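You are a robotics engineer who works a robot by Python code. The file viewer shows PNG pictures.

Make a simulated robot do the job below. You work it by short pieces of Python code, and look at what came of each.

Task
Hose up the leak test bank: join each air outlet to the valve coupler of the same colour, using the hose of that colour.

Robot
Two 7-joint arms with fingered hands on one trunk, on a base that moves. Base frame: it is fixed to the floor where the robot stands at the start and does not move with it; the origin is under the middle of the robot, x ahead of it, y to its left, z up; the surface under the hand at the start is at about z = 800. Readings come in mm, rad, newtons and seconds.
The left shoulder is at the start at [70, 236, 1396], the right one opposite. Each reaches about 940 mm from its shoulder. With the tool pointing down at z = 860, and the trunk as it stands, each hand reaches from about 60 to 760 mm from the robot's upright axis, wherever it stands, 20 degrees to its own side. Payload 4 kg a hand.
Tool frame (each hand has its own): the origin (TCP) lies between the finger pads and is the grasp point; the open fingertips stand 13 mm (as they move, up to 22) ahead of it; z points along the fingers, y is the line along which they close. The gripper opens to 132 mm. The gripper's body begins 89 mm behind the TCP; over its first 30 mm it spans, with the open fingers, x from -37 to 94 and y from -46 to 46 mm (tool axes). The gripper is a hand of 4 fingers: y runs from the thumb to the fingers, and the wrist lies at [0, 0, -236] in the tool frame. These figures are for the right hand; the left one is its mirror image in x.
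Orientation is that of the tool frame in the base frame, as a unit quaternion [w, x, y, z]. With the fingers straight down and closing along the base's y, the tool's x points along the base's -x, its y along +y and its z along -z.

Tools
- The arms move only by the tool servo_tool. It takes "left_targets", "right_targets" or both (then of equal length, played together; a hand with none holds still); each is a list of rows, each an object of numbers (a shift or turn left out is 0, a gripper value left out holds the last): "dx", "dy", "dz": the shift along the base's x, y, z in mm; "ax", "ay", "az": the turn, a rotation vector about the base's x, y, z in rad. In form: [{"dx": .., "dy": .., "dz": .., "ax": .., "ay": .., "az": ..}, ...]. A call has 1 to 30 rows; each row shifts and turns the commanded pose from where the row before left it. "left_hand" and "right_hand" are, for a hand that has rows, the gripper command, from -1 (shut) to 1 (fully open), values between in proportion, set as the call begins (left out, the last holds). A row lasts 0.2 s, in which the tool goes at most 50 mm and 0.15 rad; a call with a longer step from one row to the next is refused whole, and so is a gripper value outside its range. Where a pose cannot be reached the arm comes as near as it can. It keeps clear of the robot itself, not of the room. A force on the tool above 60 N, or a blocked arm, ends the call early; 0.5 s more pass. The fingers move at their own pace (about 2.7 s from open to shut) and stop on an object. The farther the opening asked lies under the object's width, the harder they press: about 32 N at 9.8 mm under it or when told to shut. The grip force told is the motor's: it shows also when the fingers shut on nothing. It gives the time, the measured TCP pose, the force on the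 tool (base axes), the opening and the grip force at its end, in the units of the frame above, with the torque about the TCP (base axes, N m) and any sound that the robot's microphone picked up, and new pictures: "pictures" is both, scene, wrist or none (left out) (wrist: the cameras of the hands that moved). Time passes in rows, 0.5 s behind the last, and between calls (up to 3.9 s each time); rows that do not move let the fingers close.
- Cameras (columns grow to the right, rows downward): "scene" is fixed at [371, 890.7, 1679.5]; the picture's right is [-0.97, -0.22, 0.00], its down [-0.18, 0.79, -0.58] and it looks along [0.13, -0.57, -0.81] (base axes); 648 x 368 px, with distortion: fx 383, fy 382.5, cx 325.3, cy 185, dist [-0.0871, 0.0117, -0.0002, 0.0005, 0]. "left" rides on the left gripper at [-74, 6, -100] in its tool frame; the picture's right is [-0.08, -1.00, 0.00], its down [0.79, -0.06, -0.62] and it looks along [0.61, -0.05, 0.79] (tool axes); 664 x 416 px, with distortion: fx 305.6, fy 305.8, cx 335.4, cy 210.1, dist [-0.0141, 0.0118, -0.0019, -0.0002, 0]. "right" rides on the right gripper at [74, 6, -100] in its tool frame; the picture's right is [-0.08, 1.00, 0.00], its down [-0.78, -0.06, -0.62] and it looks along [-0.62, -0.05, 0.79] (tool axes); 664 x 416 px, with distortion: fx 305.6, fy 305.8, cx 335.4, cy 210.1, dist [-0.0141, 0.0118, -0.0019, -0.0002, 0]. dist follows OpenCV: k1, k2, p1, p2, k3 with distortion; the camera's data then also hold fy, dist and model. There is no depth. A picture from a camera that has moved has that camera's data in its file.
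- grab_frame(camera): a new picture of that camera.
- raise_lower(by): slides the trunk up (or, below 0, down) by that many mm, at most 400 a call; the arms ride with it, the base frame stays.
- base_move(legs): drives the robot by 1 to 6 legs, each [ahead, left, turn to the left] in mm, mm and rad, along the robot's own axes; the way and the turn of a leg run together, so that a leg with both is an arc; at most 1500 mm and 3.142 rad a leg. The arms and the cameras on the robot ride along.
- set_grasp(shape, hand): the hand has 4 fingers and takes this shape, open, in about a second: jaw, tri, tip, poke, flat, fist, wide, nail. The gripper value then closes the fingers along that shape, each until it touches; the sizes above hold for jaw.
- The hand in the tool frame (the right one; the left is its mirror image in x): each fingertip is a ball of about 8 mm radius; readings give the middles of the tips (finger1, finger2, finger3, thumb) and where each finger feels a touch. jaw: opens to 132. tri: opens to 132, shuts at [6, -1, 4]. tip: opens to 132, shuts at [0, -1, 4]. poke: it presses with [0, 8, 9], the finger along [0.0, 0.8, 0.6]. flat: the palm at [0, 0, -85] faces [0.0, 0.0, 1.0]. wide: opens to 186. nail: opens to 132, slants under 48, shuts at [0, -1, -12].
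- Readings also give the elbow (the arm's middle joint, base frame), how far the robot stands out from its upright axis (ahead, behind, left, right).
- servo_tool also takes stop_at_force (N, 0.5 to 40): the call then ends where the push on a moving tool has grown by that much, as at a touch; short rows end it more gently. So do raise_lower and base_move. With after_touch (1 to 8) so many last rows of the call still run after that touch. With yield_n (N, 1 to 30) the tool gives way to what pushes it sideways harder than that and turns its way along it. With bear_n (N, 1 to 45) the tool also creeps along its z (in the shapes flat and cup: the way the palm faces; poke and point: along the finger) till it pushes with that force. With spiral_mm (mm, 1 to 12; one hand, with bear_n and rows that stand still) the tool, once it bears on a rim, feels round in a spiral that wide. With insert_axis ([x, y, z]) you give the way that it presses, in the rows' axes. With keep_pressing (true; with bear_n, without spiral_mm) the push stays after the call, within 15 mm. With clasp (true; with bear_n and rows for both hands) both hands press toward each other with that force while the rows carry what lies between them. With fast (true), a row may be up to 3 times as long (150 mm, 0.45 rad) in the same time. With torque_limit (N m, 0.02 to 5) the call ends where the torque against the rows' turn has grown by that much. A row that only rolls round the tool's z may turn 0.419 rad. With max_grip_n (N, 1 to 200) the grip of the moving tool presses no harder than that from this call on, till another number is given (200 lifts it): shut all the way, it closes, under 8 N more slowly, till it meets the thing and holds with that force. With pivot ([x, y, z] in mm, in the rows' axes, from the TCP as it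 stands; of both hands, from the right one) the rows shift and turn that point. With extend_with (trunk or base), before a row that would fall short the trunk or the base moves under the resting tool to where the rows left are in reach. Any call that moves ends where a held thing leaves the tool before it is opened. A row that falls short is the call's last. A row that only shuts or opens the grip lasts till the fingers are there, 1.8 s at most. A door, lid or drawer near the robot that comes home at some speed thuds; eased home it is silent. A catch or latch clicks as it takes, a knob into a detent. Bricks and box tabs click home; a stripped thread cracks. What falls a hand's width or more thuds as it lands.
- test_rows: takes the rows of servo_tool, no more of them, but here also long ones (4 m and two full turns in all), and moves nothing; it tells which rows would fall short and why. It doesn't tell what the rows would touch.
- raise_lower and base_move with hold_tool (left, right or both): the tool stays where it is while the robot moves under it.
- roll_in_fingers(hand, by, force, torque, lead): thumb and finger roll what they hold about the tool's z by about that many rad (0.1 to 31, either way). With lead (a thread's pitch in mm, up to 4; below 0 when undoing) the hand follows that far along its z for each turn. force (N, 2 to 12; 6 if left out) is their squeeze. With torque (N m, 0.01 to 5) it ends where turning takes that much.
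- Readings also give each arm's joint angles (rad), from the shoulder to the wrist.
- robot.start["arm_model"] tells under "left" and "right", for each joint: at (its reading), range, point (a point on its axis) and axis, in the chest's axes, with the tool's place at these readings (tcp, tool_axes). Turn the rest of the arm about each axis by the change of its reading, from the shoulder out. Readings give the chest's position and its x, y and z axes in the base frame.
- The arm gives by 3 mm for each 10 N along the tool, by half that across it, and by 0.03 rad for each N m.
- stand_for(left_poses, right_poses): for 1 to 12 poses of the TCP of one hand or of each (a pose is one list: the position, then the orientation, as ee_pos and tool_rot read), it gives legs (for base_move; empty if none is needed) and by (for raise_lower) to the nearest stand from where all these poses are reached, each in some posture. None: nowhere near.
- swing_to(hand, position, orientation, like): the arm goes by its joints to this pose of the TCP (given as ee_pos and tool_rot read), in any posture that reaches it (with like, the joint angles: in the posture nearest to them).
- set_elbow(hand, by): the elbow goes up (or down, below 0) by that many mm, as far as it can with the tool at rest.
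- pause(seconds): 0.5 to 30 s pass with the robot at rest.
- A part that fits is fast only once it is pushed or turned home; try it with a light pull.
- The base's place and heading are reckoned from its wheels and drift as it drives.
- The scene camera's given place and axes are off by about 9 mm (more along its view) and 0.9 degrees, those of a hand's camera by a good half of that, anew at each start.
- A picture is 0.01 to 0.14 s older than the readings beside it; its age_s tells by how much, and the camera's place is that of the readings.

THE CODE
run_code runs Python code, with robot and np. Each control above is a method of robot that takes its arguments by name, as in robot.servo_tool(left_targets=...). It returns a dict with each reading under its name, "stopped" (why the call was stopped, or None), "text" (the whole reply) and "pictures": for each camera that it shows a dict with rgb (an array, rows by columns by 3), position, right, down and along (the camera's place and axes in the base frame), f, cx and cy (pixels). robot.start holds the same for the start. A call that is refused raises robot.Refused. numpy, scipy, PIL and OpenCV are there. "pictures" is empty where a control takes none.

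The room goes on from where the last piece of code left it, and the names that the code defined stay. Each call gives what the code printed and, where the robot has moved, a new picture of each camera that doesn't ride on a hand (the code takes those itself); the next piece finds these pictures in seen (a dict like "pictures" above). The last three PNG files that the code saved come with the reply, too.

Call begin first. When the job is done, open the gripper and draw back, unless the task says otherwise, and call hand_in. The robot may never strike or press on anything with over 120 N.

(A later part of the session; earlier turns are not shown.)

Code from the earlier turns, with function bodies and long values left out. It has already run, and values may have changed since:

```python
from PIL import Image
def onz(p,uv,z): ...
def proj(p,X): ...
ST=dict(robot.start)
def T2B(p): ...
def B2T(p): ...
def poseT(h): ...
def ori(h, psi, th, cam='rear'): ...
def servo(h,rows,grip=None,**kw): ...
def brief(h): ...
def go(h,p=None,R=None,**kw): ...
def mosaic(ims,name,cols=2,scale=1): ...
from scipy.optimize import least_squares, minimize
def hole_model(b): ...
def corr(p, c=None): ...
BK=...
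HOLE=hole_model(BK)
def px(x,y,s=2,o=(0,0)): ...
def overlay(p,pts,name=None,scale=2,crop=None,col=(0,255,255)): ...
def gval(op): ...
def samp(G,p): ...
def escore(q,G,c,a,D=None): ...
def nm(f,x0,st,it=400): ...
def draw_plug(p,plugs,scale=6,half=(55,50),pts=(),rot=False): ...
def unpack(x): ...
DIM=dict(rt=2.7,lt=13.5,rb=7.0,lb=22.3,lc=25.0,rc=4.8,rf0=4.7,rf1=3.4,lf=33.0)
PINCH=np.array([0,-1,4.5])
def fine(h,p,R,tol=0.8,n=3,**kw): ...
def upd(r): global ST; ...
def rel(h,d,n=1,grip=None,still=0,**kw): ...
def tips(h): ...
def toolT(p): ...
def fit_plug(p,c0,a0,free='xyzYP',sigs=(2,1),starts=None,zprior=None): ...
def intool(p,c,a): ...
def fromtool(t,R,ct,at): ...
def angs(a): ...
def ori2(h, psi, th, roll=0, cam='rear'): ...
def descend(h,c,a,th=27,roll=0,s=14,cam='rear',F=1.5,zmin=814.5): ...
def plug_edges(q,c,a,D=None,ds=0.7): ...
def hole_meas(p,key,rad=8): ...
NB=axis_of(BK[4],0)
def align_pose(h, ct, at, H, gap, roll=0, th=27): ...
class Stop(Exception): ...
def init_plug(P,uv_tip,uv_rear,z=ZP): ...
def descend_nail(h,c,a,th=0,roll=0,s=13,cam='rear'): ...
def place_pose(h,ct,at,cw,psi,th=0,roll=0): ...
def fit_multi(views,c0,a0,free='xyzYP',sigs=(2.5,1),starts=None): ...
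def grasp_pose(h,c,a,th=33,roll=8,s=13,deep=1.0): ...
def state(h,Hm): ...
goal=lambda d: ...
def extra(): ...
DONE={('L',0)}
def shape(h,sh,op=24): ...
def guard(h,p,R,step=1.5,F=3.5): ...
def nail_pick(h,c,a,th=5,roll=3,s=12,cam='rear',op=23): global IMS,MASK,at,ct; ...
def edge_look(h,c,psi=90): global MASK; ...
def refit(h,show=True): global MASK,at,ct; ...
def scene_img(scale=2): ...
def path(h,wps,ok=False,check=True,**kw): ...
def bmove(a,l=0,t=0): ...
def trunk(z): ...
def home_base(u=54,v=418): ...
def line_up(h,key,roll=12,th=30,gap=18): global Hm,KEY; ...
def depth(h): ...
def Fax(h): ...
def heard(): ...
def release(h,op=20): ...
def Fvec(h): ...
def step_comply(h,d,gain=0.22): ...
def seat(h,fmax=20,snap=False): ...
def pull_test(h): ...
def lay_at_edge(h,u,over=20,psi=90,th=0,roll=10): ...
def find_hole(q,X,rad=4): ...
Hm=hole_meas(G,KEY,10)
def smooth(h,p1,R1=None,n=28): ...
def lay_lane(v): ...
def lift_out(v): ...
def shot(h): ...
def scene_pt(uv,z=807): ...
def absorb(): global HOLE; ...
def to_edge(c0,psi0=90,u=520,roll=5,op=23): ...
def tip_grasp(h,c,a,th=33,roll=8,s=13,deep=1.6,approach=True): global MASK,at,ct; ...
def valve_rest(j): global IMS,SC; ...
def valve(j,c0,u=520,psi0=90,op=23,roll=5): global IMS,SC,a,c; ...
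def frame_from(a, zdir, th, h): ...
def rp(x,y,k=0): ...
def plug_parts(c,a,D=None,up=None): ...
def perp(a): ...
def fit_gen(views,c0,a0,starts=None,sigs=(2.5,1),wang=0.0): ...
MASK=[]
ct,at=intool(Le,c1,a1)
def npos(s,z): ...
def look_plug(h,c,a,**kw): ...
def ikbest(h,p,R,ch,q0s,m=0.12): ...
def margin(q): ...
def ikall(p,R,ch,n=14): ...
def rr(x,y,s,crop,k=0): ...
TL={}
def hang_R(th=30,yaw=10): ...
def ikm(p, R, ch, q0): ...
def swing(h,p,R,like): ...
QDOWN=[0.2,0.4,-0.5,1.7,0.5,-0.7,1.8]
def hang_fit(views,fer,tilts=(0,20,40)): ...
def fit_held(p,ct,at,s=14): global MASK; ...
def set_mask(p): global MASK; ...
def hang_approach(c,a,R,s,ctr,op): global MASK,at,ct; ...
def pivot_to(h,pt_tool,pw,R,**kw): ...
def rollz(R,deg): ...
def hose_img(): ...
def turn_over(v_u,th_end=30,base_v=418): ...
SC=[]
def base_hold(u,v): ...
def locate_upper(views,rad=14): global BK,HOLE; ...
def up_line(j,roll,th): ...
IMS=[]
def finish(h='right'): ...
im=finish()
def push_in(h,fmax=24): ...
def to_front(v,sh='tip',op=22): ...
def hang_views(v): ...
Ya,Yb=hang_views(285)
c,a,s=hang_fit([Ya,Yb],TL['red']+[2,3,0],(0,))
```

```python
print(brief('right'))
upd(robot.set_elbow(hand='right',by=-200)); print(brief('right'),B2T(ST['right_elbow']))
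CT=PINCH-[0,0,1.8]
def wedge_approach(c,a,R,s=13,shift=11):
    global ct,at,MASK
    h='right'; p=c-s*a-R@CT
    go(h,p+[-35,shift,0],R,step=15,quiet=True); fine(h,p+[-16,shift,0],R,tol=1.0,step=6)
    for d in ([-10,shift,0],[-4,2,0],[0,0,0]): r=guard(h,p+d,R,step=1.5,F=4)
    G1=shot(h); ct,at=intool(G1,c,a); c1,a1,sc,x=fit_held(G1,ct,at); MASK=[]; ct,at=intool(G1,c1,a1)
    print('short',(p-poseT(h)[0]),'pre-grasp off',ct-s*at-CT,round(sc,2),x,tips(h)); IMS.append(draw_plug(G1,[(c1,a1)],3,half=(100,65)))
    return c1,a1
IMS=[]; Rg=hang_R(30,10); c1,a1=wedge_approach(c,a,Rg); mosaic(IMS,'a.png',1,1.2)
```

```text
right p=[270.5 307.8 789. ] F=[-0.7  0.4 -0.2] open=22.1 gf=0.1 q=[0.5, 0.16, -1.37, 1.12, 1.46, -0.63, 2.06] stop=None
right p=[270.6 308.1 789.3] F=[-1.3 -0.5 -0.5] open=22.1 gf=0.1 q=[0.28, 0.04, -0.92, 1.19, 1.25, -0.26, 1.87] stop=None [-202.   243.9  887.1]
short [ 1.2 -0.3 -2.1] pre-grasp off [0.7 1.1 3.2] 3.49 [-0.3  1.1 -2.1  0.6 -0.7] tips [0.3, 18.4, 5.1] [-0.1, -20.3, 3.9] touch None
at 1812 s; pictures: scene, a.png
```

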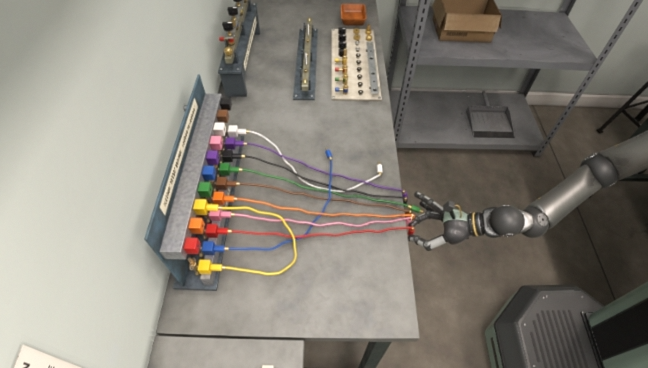

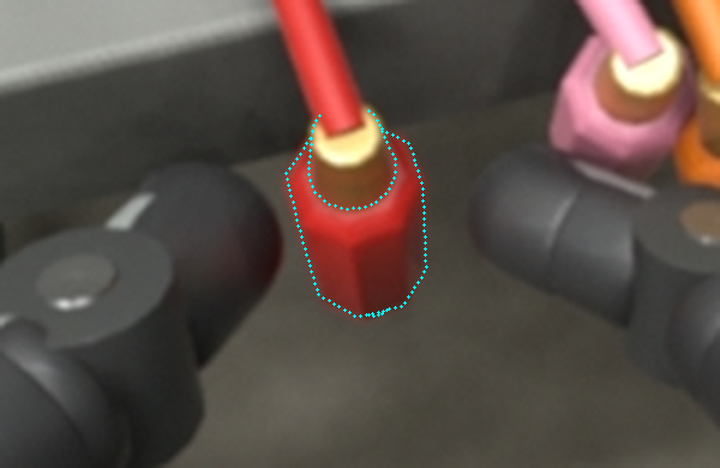

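```python
def hang_center(ctr,s=13,n=2):
    global ct,at,MASK
    h='right'
    for i in range(n):
        e=ct-s*at-ctr; e[1]*=0.7
        if np.linalg.norm(e[[0,2]])<1.3 and abs(e[1])<2: break
        t,R=poseT(h); c0,a0=fromtool(t,R,ct,at); guard(h,t+R@e,R,step=1.2,F=3.5)
        G1=shot(h); ct,at=intool(G1,c0,a0); c1,a1,sc,x=fit_held(G1,ct,at); MASK=[]; ct,at=intool(G1,c1,a1); print('off',ct-s*at-ctr,round(sc,2),tips(h))
def hang_lift(ctr,s=13):
    global ct
    h='right'; nail=ST[h+'_shape']=='nail'
    ct=ct+(np.array([0,-1,0])-(ct-s*at))*np.array([0,1,0])
    if nail: servo(h,[{}]*6,gval(5),max_grip_n=6)
    else: servo(h,[{}]*7,-1,max_grip_n=12)
    t,R=poseT(h); pw=t+R@ctr
    if nail: pivot_to(h,ctr,pw+[-6,0,3],hang_R(6,16),step=2,astep=0.05,stop_at_force=6,quiet=True)
    servo(h,[{}]*3,-1,max_grip_n=25); print('open',ST[h+'_opening'],'gf',ST[h+'_finger_force'],tips(h))
    if not 7<ST[h+'_opening']<14: raise Stop('bad grip')
    pivot_to(h,ctr,pw+[-4 if nail else 0,0,48],hang_R(15,16) if nail else R,step=5,astep=0.05,stop_at_force=5,quiet=True)
    path(h,[(np.array([345,pw[1],880.]),hang_R(28,10)),(np.array([390,pw[1],950.]),hang_R(30,0))],step=12,stop_at_force=6,quiet=True)
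    refit(h)
def turn_over(v_u,th_end=30,base_v=418):
    h='right'; t,R=poseT(h)
    go(h,(t[0]+15,0.6*t[1]+0.4*v_u,1010),hang_R(35,0),step=15,quiet=True)
    bmove(190,0); t,R=poseT(h)
    path(h,[(t+[0,0,10],rollz(R,-90)),(t+[10,0,20],rollz(R,-179))],astep=0.1,quiet=True)
    go(h,(t[0],0.4*t[1]+0.6*v_u,1030),ori2(h,0,th_end+10,10),astep=0.1,step=20,quiet=True); SC.append(hose_img())
    base_hold(-30,base_v); home_base(54,base_v); upd(robot.set_elbow(hand=h,by=120)); print(brief(h),B2T(ST['right_elbow']))
SC=[]
try:
    hang_center(CT); hang_lift(CT); turn_over(HOLE['U',9][1],30,480); up_line(9,12,30)
finally:
    mosaic(IMS[1:]+SC,'a.png',3,0.9)
```

```text
off [1.4 0.5 1.3] 3.61 tips [0.3, 18.4, 5.1] [0.1, -20.2, 2.9] touch [None, None, None, [5.5, -23.8, 14.0]]
off [ 2.  -0.4 -0.4] 3.51 tips [0.3, 18.4, 5.1] [-0.2, -20.5, 4.7] touch [None, None, None, [6.1, -23.3, 14.5]]
open 11.4 gf 11.6 tips [-0.3, 12.6, 4.4] [0.0, -14.4, 3.4] touch [None, [-0.6, 6.5, 4.2], None, [1.0, -7.6, 3.9]]
held [390.4 281.3 935.4] [-139.4  -87.9] 3.7 [0.7 1.6 1.5 1.1 1.4] in tool [0.3 0.6 2. ] tilt 28.0
None [ -32.5  480.2 1215.6] right p=[ 594.1  395.2 1028.4] F=[ 0.9 -0.2 -0.8] open=10.6 gf=11.0 q=[1.53, 0.58, -1.3, 1.93, -1.47, -0.59, 1.31] stop=None
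right p=[ 679.6  395.2 1029.2] F=[ 0.1 -0.6  0.3] open=10.8 gf=11.4 q=[1.99, 0.56, -1.89, 1.98, -1.07, -0.39, 1.44] stop=None [ 405.1   85.5 1334.7]
bank shift [ 3.9  0.1 -0.4  0.3] n 8 rms 0.66
held [727.6 429.3 995.2] [-1.6  0.7] 2.9 [-0.3 -1.   0.7 -0.9  1.1] in tool [-0.1 -0.4  1.3] tilt 26.9
held [765.5 431.5 974.8] [-0.8  0.9] 2.78 [-0.5  2.2  0.2 -0.1  0.4] in tool [-0.1  1.9  0.9] tilt 26.5
held [788.6 426.7 967.5] [-0.3 -0.1] 2.69 [ 0.  -2.2 -0.1  0.  -0.5] in tool [ 0.  -0.3  1. ] tilt 26.9
hole [819.3 429.5 969.3] model [819.3 430.  968.8] tool tilt 29.1
at 1856 s; pictures: scene, a.png
```

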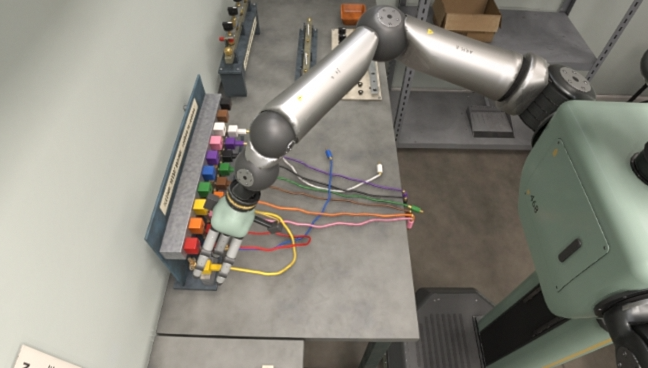

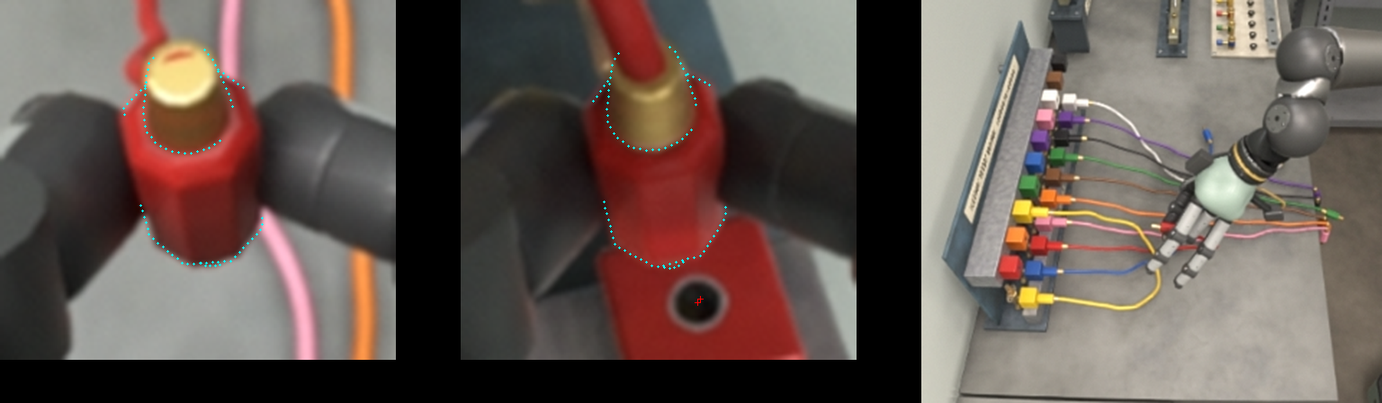

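```python
im=finish(); absorb()
to_front(262); print(brief('right')); upd(robot.set_elbow(hand='right',by=-200))
Ya,Yb=hang_views(258)
mosaic([im]+[overlay(Y,[],None,1.6,(200,60,520,280)) for Y in (Ya,Yb)],'a.png',3,1)
```

```text
depth -4.6 side [0.6 1. ] F=[0.3 0.1 0.7] open 10.8 gf 10.9 stop=None []
spiral depth 6.8 side [-0.9 -0.3] F=[-5.   0.3  0.6] open 11.3 gf 24.9 stop=N ['the right tool went since the first touch: [5.0, 1.6, -1.0]']
push 7.0:9,-3,4 7.0:10,-3,3 7.0:10,-2,3 6.9:9,-1,2 7.1:11,0,1 8.0:13,-0,1 8.5:15,-1,1 11.7:13,-1,2SNAP 11.9:13,-0,2 12.2:16,-1,1 12.2:20,-1,1
pull -6.2 N, moved -1.0 depth 11.3
[None, [-0.5, 7.7, 4.3], None, [-0.3, -7.0, 1.8]]
released 20.4 tips [0.1, 18.6, 4.9] [0.3, -19.1, 2.5] touch None None
swing to [ 0.  -0.1 -0.5  2.2  1.2 -0.9  0.8] 0.0 0.31
right p=[180.6 262.2 920. ] F=[-0.1  0.5  0. ] open=22.5 gf=0.0 q=[1.33, 0.79, -2.12, 2.22, 1.11, -1.51, 2.51] stop=None elbow [ -72.7  -11.6 1137.2]
right p=[180.6 262.2 920. ] F=[-0.1  0.5  0. ] open=22.5 gf=0.0 q=[1.33, 0.79, -2.12, 2.22, 1.11, -1.51, 2.51] stop=None
at 1915 s; pictures: scene, a.png
```

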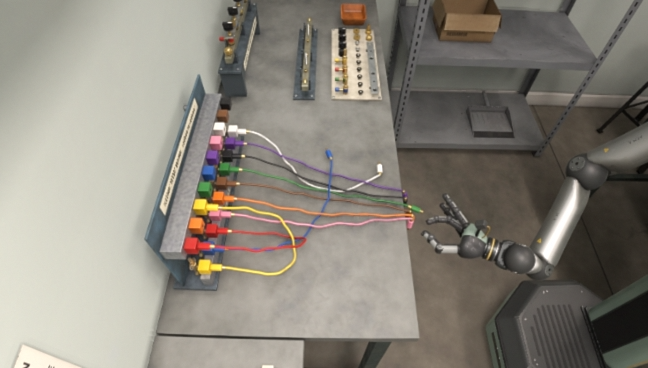

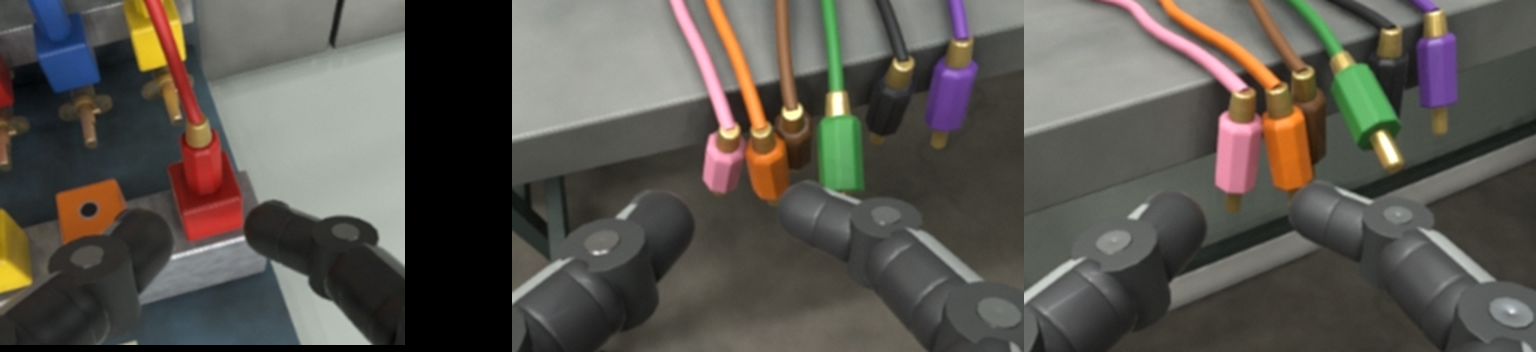

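```python
import inspect
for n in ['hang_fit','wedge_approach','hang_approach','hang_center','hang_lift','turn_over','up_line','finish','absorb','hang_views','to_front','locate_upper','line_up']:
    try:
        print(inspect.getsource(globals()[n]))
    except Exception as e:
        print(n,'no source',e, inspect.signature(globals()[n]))
brief()
```

```text
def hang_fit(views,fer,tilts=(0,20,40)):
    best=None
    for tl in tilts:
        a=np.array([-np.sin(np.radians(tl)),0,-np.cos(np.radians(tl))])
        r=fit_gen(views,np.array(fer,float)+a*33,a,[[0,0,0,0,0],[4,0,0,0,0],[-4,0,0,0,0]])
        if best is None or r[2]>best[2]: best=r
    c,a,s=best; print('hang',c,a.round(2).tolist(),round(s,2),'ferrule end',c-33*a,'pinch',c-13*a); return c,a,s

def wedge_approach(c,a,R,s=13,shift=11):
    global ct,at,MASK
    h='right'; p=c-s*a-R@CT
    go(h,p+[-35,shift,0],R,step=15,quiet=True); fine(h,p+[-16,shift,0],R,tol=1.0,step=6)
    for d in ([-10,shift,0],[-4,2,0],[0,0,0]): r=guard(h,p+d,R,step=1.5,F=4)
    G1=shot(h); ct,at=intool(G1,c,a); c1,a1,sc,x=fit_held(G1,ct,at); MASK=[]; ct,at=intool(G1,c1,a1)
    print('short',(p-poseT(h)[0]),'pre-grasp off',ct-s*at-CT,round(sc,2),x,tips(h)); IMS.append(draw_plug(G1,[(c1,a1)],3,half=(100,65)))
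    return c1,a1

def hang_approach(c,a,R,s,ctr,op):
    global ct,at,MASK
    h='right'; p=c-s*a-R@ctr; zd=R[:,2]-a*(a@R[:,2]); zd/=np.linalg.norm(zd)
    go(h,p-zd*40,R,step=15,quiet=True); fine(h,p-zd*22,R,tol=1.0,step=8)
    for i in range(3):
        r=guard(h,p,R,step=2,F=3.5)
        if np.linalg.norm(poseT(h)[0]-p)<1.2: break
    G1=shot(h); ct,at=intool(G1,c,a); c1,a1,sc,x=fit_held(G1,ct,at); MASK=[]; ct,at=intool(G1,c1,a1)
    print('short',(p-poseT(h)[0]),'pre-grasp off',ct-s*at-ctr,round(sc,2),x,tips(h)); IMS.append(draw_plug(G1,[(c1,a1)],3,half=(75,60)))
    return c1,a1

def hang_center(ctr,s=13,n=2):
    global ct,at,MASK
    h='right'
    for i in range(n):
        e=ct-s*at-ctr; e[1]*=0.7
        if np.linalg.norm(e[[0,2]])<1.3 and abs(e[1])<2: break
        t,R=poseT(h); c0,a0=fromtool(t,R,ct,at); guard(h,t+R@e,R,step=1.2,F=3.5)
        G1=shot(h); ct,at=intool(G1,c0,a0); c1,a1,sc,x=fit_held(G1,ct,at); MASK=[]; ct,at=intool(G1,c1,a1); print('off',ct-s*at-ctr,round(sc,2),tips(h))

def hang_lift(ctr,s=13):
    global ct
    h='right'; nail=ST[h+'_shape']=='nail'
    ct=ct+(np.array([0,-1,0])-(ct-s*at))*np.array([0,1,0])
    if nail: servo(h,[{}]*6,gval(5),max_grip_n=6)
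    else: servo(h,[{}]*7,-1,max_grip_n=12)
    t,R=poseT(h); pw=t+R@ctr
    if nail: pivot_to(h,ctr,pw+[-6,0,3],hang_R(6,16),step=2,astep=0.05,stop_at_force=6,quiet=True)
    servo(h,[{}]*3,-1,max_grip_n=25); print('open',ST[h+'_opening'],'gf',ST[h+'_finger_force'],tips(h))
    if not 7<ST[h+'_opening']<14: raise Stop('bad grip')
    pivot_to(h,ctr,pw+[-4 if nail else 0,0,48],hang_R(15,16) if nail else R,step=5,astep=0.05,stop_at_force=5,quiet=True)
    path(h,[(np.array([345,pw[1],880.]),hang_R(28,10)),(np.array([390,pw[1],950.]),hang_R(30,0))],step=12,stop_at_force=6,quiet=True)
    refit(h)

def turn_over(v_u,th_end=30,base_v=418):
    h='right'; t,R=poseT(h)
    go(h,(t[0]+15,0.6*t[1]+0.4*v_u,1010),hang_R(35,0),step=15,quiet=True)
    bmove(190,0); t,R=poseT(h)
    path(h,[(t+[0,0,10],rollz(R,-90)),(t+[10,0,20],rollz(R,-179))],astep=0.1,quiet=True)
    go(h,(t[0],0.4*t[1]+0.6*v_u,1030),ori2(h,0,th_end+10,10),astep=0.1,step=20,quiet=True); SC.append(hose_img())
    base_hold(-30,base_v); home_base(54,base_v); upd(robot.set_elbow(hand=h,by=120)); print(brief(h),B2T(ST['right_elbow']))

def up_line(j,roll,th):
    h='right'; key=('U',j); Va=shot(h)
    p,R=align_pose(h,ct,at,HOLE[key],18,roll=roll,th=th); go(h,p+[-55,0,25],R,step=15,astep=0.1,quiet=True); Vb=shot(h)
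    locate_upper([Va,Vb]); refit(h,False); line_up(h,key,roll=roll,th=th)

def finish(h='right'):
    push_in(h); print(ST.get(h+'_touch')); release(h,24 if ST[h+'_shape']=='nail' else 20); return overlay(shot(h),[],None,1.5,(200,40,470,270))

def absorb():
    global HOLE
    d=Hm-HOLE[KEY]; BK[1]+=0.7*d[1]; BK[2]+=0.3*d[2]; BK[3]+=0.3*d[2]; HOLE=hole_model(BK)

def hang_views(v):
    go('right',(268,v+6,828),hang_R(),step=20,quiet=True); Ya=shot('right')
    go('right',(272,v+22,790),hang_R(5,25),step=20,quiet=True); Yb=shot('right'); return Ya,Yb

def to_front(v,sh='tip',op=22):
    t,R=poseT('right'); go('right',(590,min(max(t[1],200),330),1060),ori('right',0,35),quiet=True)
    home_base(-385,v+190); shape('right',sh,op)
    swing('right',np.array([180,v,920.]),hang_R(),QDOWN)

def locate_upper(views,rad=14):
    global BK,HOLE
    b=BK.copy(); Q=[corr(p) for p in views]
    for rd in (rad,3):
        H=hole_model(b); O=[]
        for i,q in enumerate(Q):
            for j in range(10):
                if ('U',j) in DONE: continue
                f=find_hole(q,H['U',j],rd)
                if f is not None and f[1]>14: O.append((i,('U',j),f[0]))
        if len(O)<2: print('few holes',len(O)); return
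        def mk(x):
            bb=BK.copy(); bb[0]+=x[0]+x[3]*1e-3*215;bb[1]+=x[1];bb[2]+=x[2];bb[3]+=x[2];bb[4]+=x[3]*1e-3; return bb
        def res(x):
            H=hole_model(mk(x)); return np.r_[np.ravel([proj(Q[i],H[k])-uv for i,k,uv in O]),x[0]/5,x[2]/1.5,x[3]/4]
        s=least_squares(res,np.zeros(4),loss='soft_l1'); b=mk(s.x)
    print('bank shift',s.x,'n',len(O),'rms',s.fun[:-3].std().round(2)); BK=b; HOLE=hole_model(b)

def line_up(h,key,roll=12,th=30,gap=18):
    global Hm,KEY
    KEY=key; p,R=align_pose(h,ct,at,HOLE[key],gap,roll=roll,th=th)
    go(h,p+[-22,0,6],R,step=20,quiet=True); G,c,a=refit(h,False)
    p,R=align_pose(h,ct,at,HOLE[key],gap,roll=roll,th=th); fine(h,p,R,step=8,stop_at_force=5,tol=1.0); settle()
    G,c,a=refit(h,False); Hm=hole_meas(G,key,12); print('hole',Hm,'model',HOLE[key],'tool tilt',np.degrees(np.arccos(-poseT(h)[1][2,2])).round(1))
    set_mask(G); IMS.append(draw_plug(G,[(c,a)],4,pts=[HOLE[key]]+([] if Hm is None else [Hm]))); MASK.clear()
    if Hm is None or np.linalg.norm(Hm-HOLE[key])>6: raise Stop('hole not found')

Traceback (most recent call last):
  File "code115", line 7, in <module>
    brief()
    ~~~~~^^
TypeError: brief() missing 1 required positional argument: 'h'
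at 1915 s; pictures: none, as the robot has not moved
```

```python
fer=onz(corr(Ya),px(217,131,1.6,(200,60)),799); print(fer)
c,a,s=hang_fit([Ya,Yb],fer,(0,))
mosaic([draw_plug(Ya,[(c,a)],4,half=(100,65)),draw_plug(Yb,[(c,a)],4,half=(100,65))],'m.png',2,1)
print(brief('right'),B2T(ST['right_elbow']))
```

```text
[316.4 256.6 799. ]
hang [318.6 261.6 766.3] [0.04, 0.16, -0.99] 3.48 ferrule end [317.3 256.3 798.9] pinch [318.1 259.5 779.1]
right p=[272.1 278.  787.7] F=[-0.2  0.2  0.6] open=22.5 gf=0.0 q=[0.55, 0.2, -1.43, 1.11, 1.46, -0.7, 2.11] stop=None [-140.1  181.3  920. ]
at 1915 s; pictures: m.png
```

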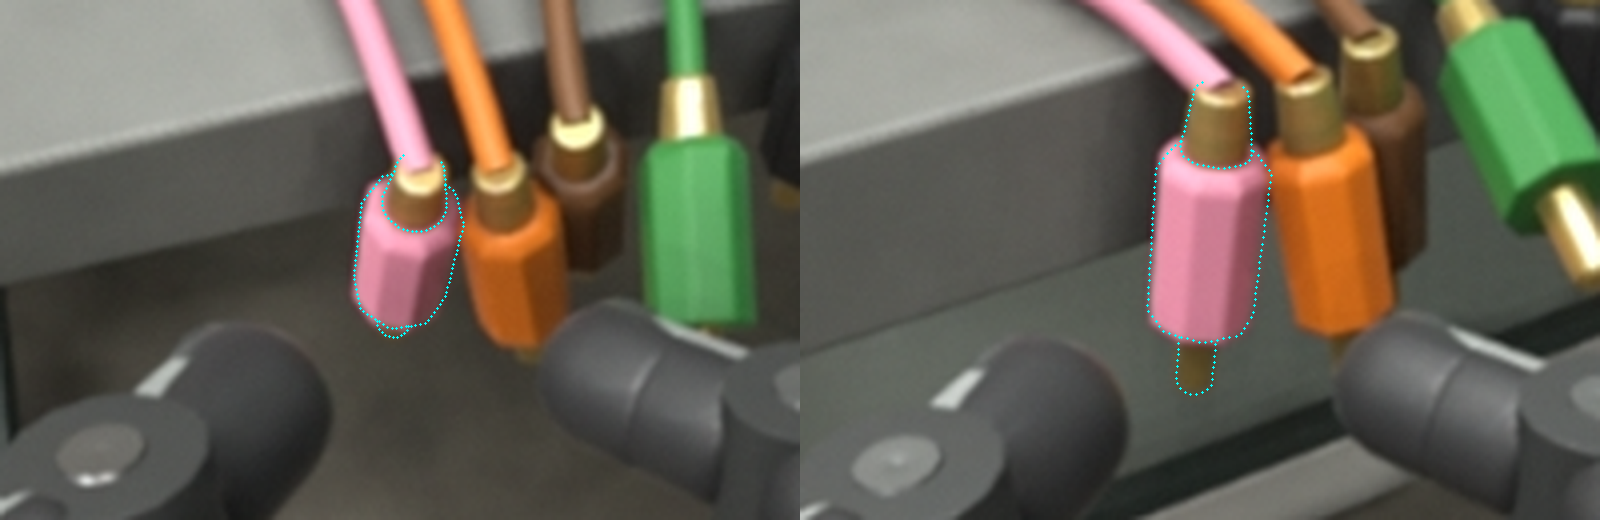

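```python
IMS=[]; c1,a1=wedge_approach(c,a,hang_R(30,10)); print(brief('right'),B2T(ST['right_elbow']))
mosaic(IMS,'m.png',1,1.5)
```

```text
short [ 0.4 -0.9 -0.7] pre-grasp off [-0.2  3.7  0.6] 3.37 [-0.4  2.7 -0.   8.7  1.5] tips [0.5, 18.8, 4.9] [0.4, -20.2, 3.2] touch None
right p=[315.2 259.8 781.2] F=[ 0.8 -0.1 -0.2] open=22.6 gf=0.0 q=[0.48, 0.5, -0.98, 1.55, 0.49, -0.93, 2.34] stop=None [-163.2   74.6  939. ]
at 1925 s; pictures: scene, m.png
```

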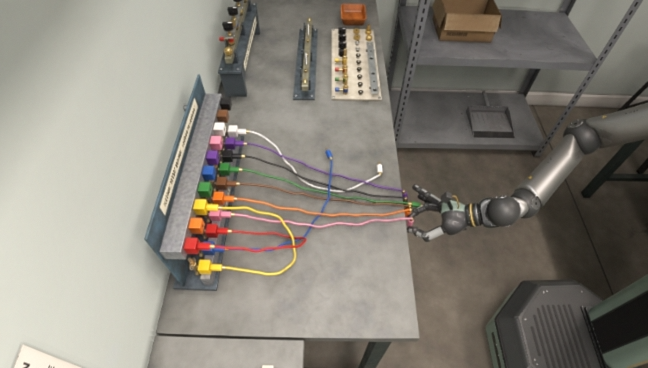

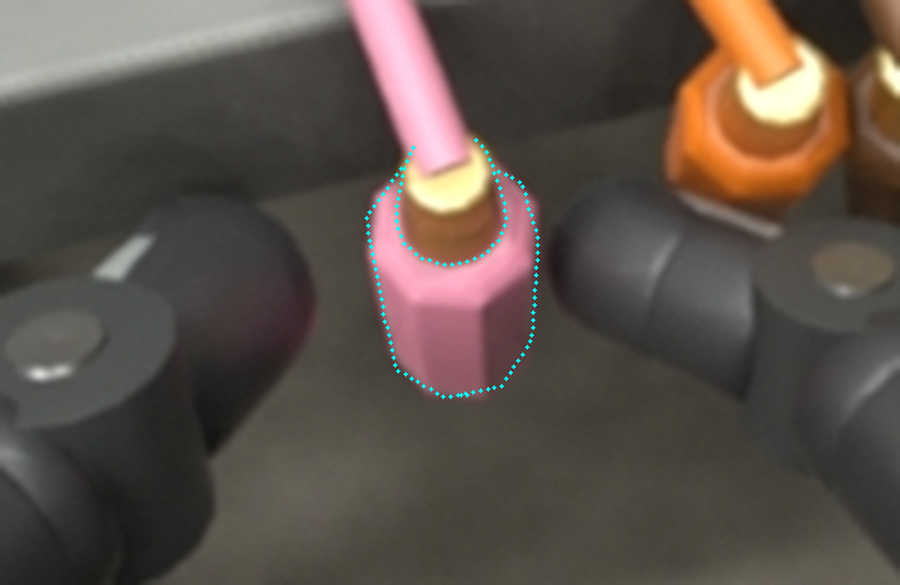

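```python
SC=[]; hang_center(CT); hang_lift(CT); print(brief('right'))
G=shot('right'); c,a=fromtool(*poseT('right'),ct,at)
mosaic([draw_plug(G,[(c,a)],3,half=(100,65)),hose_img()],'m.png',2,1)
```

```text
off [-0.   1.8 -1.1] 3.34 tips [0.5, 18.8, 4.9] [0.4, -20.2, 3.2] touch None
open 10.4 gf 24.7 tips [-0.3, 10.9, 5.4] [0.3, -14.0, 3.1] touch [None, [0.4, 6.1, 4.5], None, [-0.3, -6.8, 2.2]]
held [392.5 258.5 937.8] [ 84.1 -86.6] 3.65 [ 0.3  2.6  0.2 -3.2 -0.5] in tool [-0.4  1.6  1.8] tilt 30.0
right p=[391.1 259.3 952. ] F=[1.  0.2 0.4] open=10.4 gf=25.5 q=[0.6, 0.39, -0.48, 1.63, -0.18, -1.04, 2.33] stop=None
at 1939 s; pictures: scene, m.png
```

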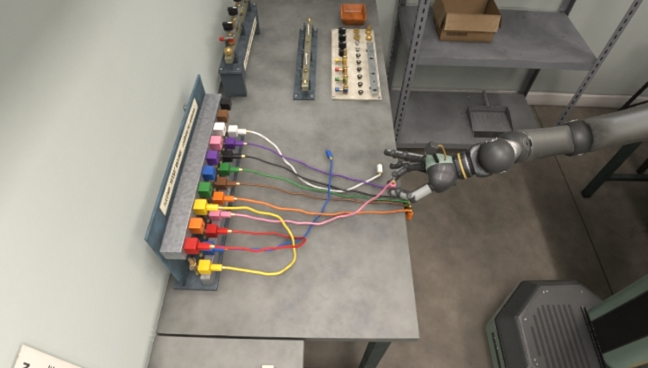

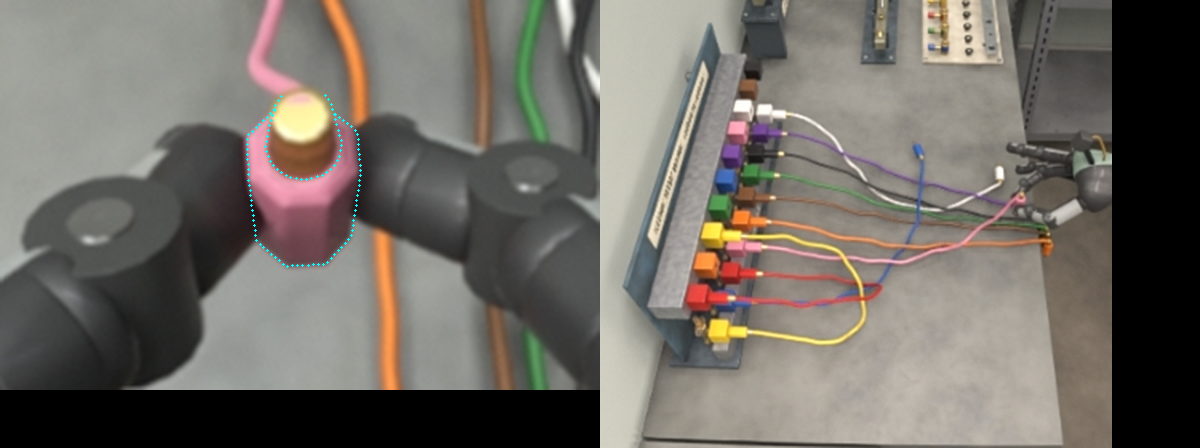

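```python
IMS=[]; turn_over(HOLE['U',3][1],30,400); up_line(3,12,30); print(brief('right'))
mosaic(IMS+SC,'m.png',2,1)
```

```text
None [ -34.1  401.3 1211.4] right p=[ 587.   172.7 1030.1] F=[-0.1  0.6 -0.2] open=10.4 gf=24.6 q=[1.28, 0.94, -0.95, 2.04, -1.46, -0.5, 0.98] stop=None
right p=[ 673.9  170.3 1029.1] F=[ 1.2  0.4 -0.6] open=10.0 gf=25.4 q=[1.9, 1.01, -1.78, 2.08, -1.08, -0.35, 1.08] stop=None [ 323.4 -111.4 1278. ]
bank shift [-1.8  1.1  0.6  3.6] n 10 rms 0.33
held [730.5 139.2 994.4] [0.2 1.1] 2.45 [-0.5 -2.6  0.3  1.   0.8] in tool [-0.3 -1.   1.2] tilt 29.3
held [763.  143.  975.8] [-1.5  1.1] 2.53 [-0.5  0.2 -0.2 -0.4  1.3] in tool [ 0.2 -0.8  0.9] tilt 28.0
held [784.  142.5 971.3] [-0.7  0.3] 2.63 [-0.3 -0.2  0.5  0.2  0.3] in tool [-0.1 -1.   0.3] tilt 27.7
hole [815.8 143.  970.1] model [815.8 143.2 969.9] tool tilt 30.8
right p=[770.8 143.5 971.7] F=[-0.4 -0.8  0.3] open=10.0 gf=25.0 q=[1.8, 0.81, -1.85, 1.5, -0.96, 0.0, 0.74] stop=None
at 1968 s; pictures: scene, m.png
```

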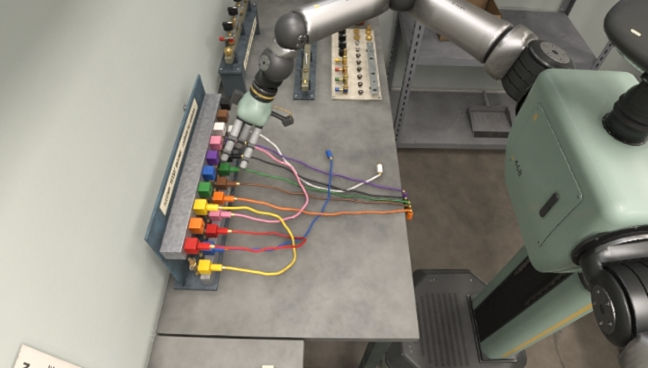

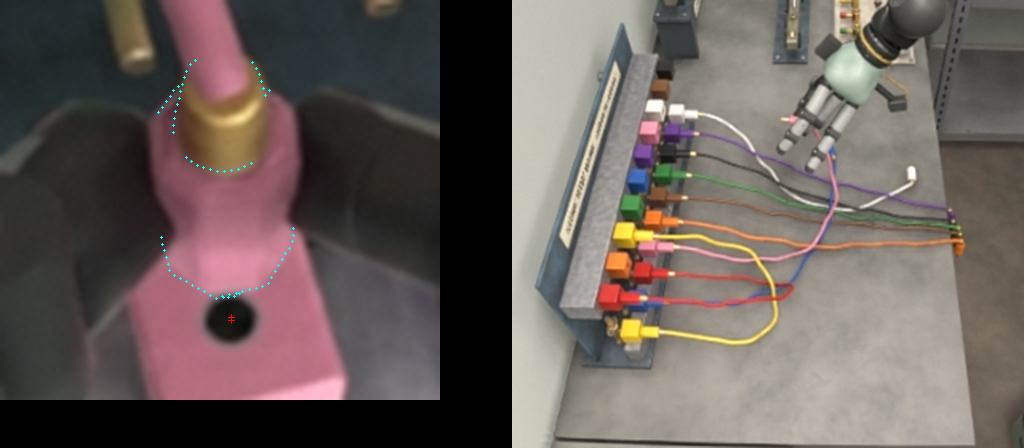

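```python
im=finish(); absorb(); print(DONE, brief('right'))
mosaic([im,hose_img()],'m.png',2,1)
```

```text
depth -3.9 side [0.1 0.5] F=[-0.5  0.2 -1.1] open 10.0 gf 25.0 stop=None []
spiral depth 7.0 side [-1.7  0.7] F=[-4.7 -0.1  0.4] open 9.9 gf 24.5 stop=No ['the right tool went since the first touch: [4.7, 0.4, -0.6]']
push 7.1:4,1,4 7.1:4,1,3 7.1:4,-0,2 7.2:6,-0,1 7.6:10,0,1 7.3:13,-0,2 9.4:11,1,1SNAP 11.7:10,0,1 12.2:12,0,0 11.7:16,1,2 11.7:16,0,1
pull -4.2 N, moved -0.0 depth 11.7
[None, [0.6, 7.1, 3.7], None, [0.5, -7.6, 3.3]]
released 22.1 tips [0.0, 17.6, 5.1] [-0.1, -20.3, 3.1] touch None None
{('L', 1), ('L', 7), ('U', 9), ('U', 3), ('L', 4), ('L', 0), ('L', 3), ('L', 6), ('L', 2), ('L', 9), ('L', 5), ('U', 7), ('L', 8)} right p=[ 764.7  132.6 1018.2] F=[-0.8  0.3 -0.7] open=22.1 gf=0.0 q=[1.84, 0.84, -1.75, 1.5, -1.09, 0.02, 0.73] stop=None
at 2008 s; pictures: scene, m.png
```

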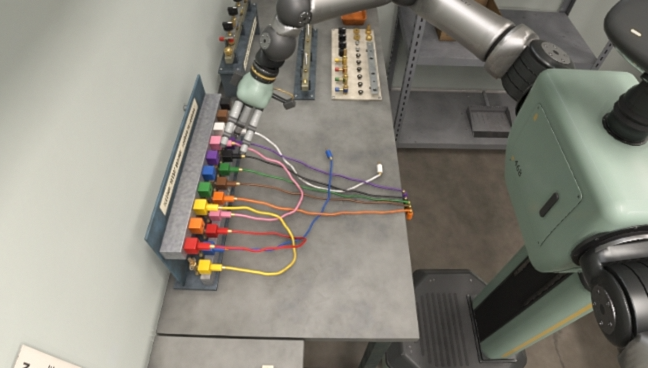

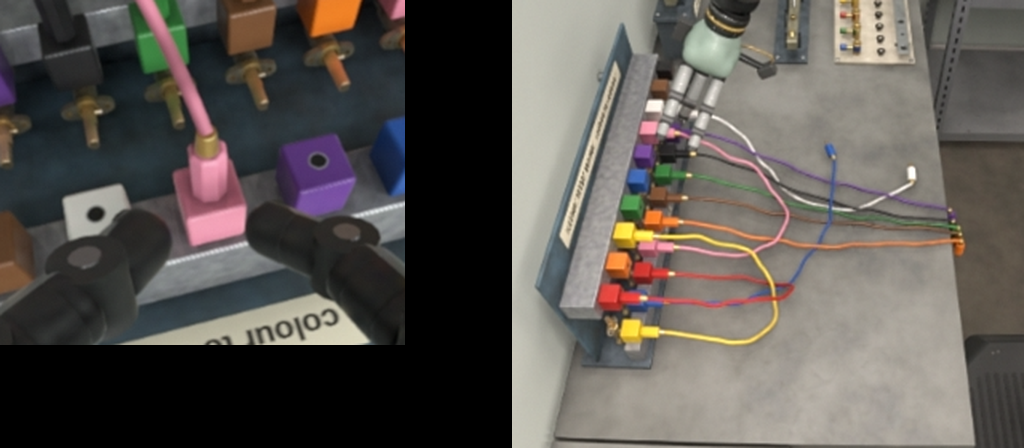

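```python
to_front(245); Ya,Yb=hang_views(245); print(brief('right'),B2T(ST['right_elbow']))
mosaic([overlay(Ya,[],None,1.6,(200,60,520,300)),overlay(Yb,[],None,1.6,(200,60,520,300))],'m.png',2,1)
```

```text
swing to [ 0.  -0.1 -0.5  2.2  1.2 -0.9  0.7] 0.1 0.27
right p=[180.  244.  920.6] F=[-0.2  0.   0.6] open=23.2 gf=0.1 q=[1.45, 0.74, -2.26, 2.26, 1.14, -1.54, 2.59] stop=None elbow [ -47.3  -22.  1155.4]
right p=[271.6 268.1 793.2] F=[-0.2  1.3  0.1] open=23.2 gf=0.0 q=[0.49, 0.17, -1.35, 1.14, 1.46, -0.62, 2.05] stop=None [-145.7  171.   914.5]
at 2022 s; pictures: scene, m.png
```

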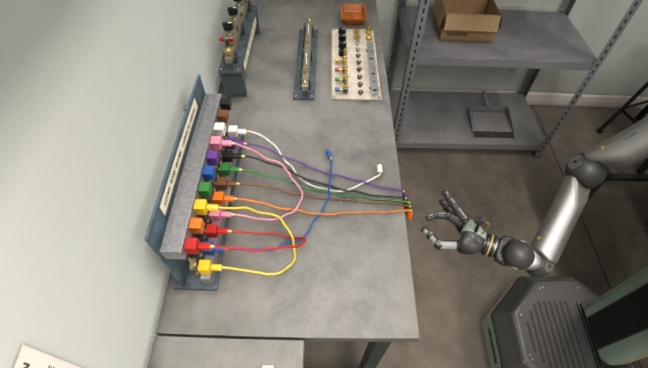

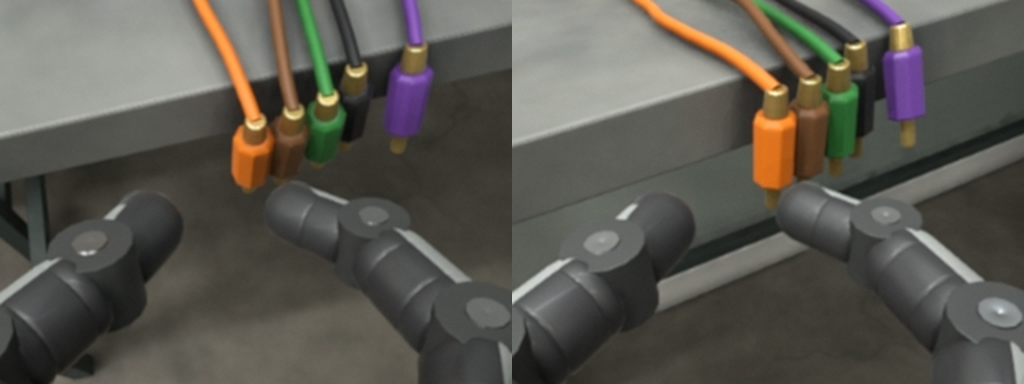

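```python
fer=onz(corr(Ya),px(255,122,1.6,(200,60)),799); print(fer)
c,a,s=hang_fit([Ya,Yb],fer,(0,))
IMS=[draw_plug(Ya,[(c,a)],3,half=(100,65)),draw_plug(Yb,[(c,a)],3,half=(100,65))]
if s>2.5:
    c1,a1=wedge_approach(c,a,hang_R(30,10)); print(brief('right'),B2T(ST['right_elbow']))
mosaic(IMS,'m.png',3,1)
```

```text
[315.1 230.2 799. ]
hang [317.  232.3 764.4] [-0.02, 0.07, -1.0] 3.53 ferrule end [317.8 229.9 797.3] pinch [317.3 231.4 777.4]
short [ 5.3 -4.3  0.5] pre-grasp off [0.9 0.6 2.7] 3.43 [-0.3 -2.7  3.2 -5.4  9.6] tips [-0.1, 18.6, 5.8] [0.2, -21.1, 3.6] touch None
right p=[309.6 235.1 778.2] F=[0.5 0.2 0.4] open=22.3 gf=0.0 q=[0.43, 0.5, -0.96, 1.58, 0.54, -0.91, 2.29] stop=None [-167.3   53.3  935.8]
at 2031 s; pictures: scene, m.png
```

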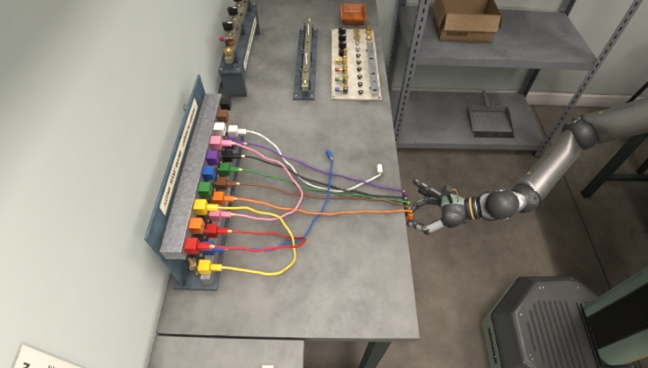

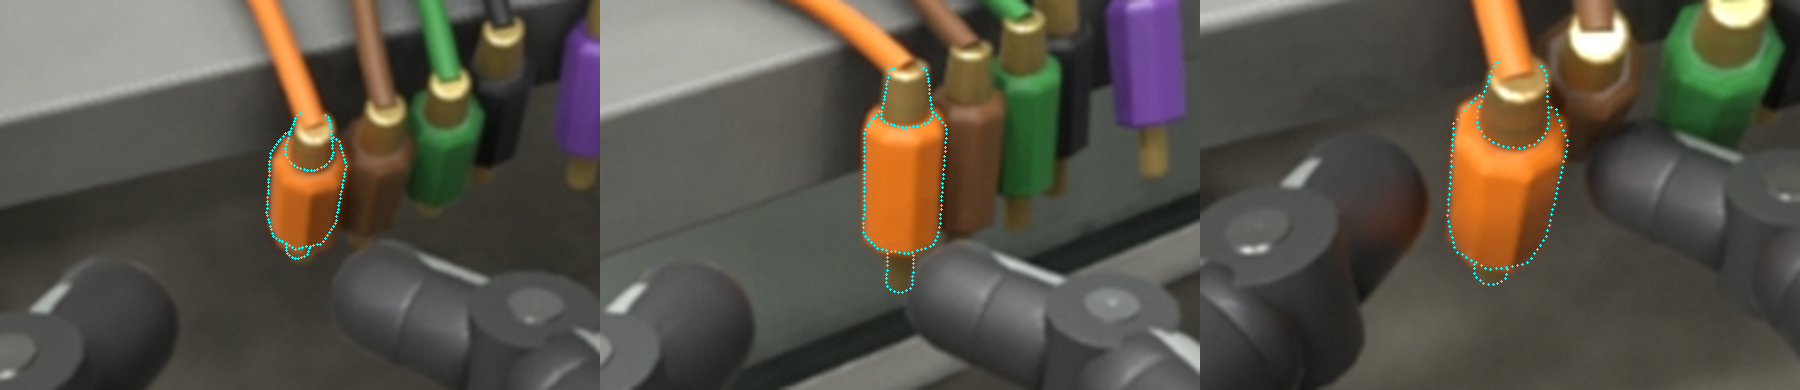

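```python
hang_center(CT); print(brief('right'))
G=shot('right'); c,a=fromtool(*poseT('right'),ct,at); print(c,a,at)
mosaic([draw_plug(G,[(c,a)],4,half=(100,65))],'m.png',1,1)
```

```text
off [ 0.7 -0.2 -0.6] 3.41 tips [0.4, 17.9, 4.7] [0.2, -21.1, 3.6] touch None
right p=[310.8 234.6 777.8] F=[ 1.4 -0.1  0.4] open=21.4 gf=0.0 q=[0.43, 0.5, -0.96, 1.58, 0.53, -0.9, 2.29] stop=None
[310.3 238.2 765. ] [-0.2  0.2 -1. ] [-0.9 -0.2  0.3]
at 2034 s; pictures: scene, m.png
```

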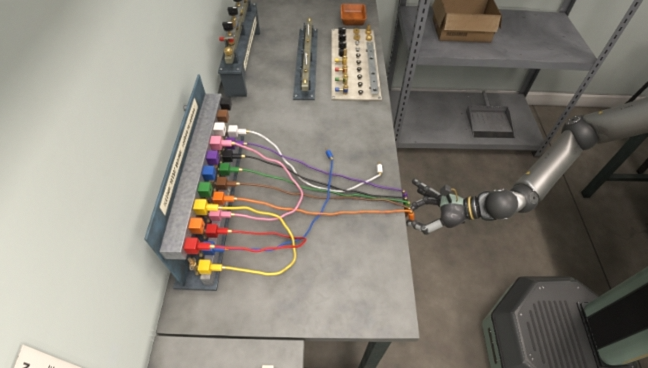

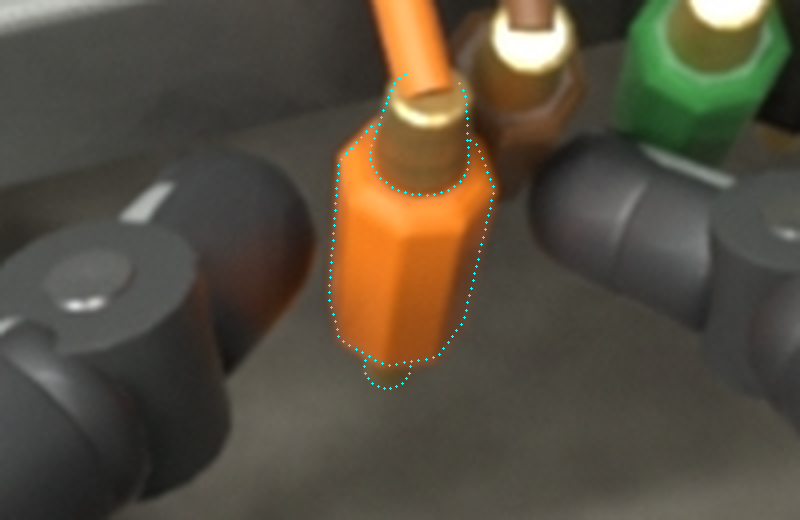

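```python
h='right'; t,R=poseT(h); c0,a0=fromtool(t,R,ct,at); pw=t+R@CT
pivot_to(h,CT,pw,hang_R(41,10),step=2,astep=0.05,stop_at_force=5,quiet=True)
G1=shot(h); ct,at=intool(G1,c0,a0); IMS=[]; refit(h)
hang_center(CT); print(at.round(2).tolist())
SC=[]; hang_lift(CT); print(brief('right'))
mosaic(IMS+[hose_img()],'m.png',3,1)
```

```text
held [312.8 237.8 765.3] [121.7 -75.2] 3.34 [-0.   0.3 -1.5 -0.8 -4.3] in tool [ 2.8 -0.9  2.9] tilt 30.3
off [-1.7 -0.6 -2.9] 3.55 tips [0.0, 19.3, 5.5] [0.2, -21.1, 3.6] touch None
off [ 0.8 -0.1  1.7] 3.22 tips [0.0, 19.3, 5.5] [0.2, -21.1, 3.6] touch None
[-0.81, -0.2, 0.55]
open 10.3 gf 10.6 tips [-0.4, 12.4, 5.2] [-0.3, -13.0, 3.3] touch [None, [0.2, 7.3, 6.3], None, [-0.1, -5.9, 2.4]]
held [392.2 234.  933. ] [-82.1 -88.2] 3.71 [-0.2  1.6  1.8 13.4  4.1] in tool [-0.7  0.9  3.2] tilt 30.2
right p=[389.7 235.2 948.2] F=[ 0.4 -0.5  0.4] open=10.3 gf=11.2 q=[0.57, 0.41, -0.47, 1.66, -0.22, -1.04, 2.36] stop=None
at 2053 s; pictures: scene, m.png
```

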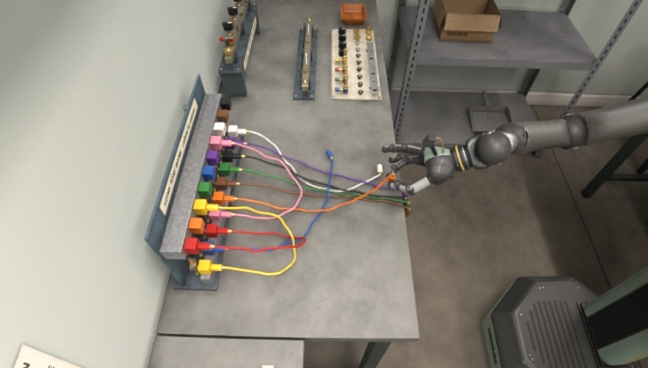

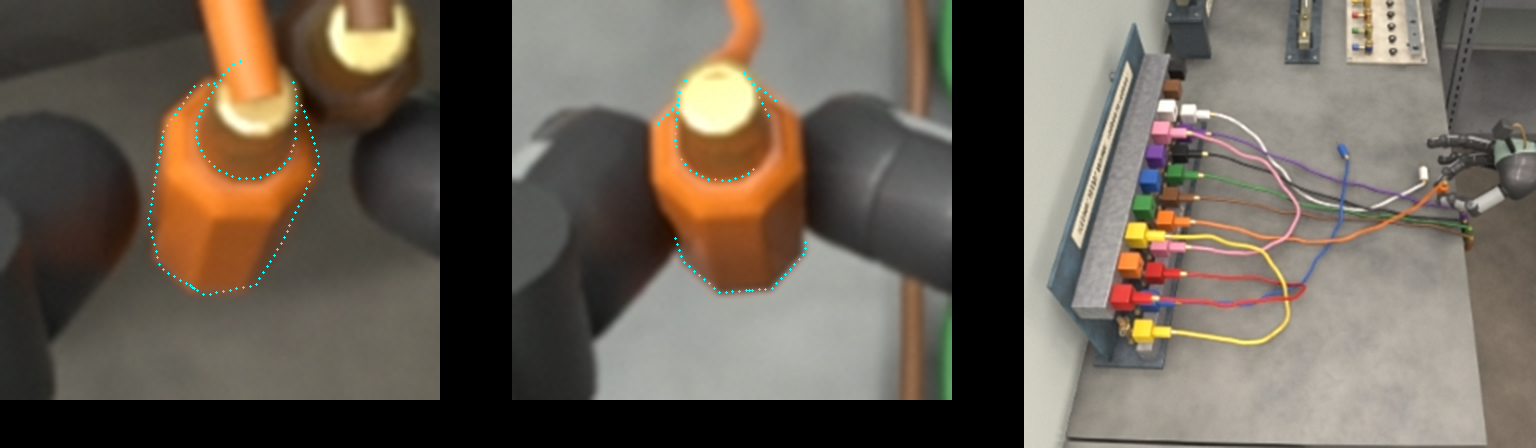

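```python
r=servo(h,[{}]*5,-1,max_grip_n=26); print(brief(h),tips(h)); print(r['text'][:900])
IMS=[]; refit(h); mosaic(IMS,'m.png',1,1)
```

```text
right p=[389.7 235.2 948.1] F=[-0.6  0.9 -0.7] open=9.7 gf=12.0 q=[0.57, 0.41, -0.47, 1.66, -0.22, -1.04, 2.36] stop=None tips [-0.4, 12.4, 5.2] [-0.3, -13.0, 3.3] touch [None, [0.6, 8.0, 5.8], None, [0.2, -6.6, 3.3]]
time_s: 2054.5
left_ee_pos: [-132.4, 809.2, 1043.8]
left_tool_rot: [0.07, 0.901, -0.397, 0.161]
left_contact_force: [-0.1, -0.7, -0.5]
left_mean force: [0.05, -0.02, 0.05]
left_wrist_torque: [0.02, 0.0, -0.03]
left_opening: 131.4
left_finger_force: 0.0
left_shape: tip
left_fingertips: [[-22.9, 103.5, -12.5], [0.0, 72.6, 6.6], [23.4, 103.1, -12.4], [0.5, -76.3, 3.3]]
left_joint angles: [2.871, 1.454, -2.531, 2.087, -1.473, 0.412, -0.393]
left_elbow: [-485.3, 927.7, 1265.4]
right_ee_pos: [330.2, 313.3, 948.1]
right_tool_rot: [-0.054, 0.861, 0.094, 0.497]
right_contact_force: [-0.8, 0.7, -0.7]
right_mean force: [-0.05, -0.08, -0.12]
right_wrist_torque: [0.01, -0.01, 0.02]
right_opening: 9.7
right_finger_force: 12.0
right_shape: tip
right_fingertips: [[22.9, 78.1, 2.3], [-0.4, 12.4, 5.2], [-22.7, 78.4, 4.3], [-0.3, -13.0, 3.3]]
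right_touch: [-, [0.6, 8.0, 5.8], -, [0.2, -6.6, 3.3]]
right_joi
held [392.2 234.2 933.3] [-86.3 -88.2] 3.73 [-0.3 -0.2 -0.2  0.   0.1] in tool [-0.3  0.7  3.1] tilt 30.1
at 2055 s; pictures: scene, m.png
```

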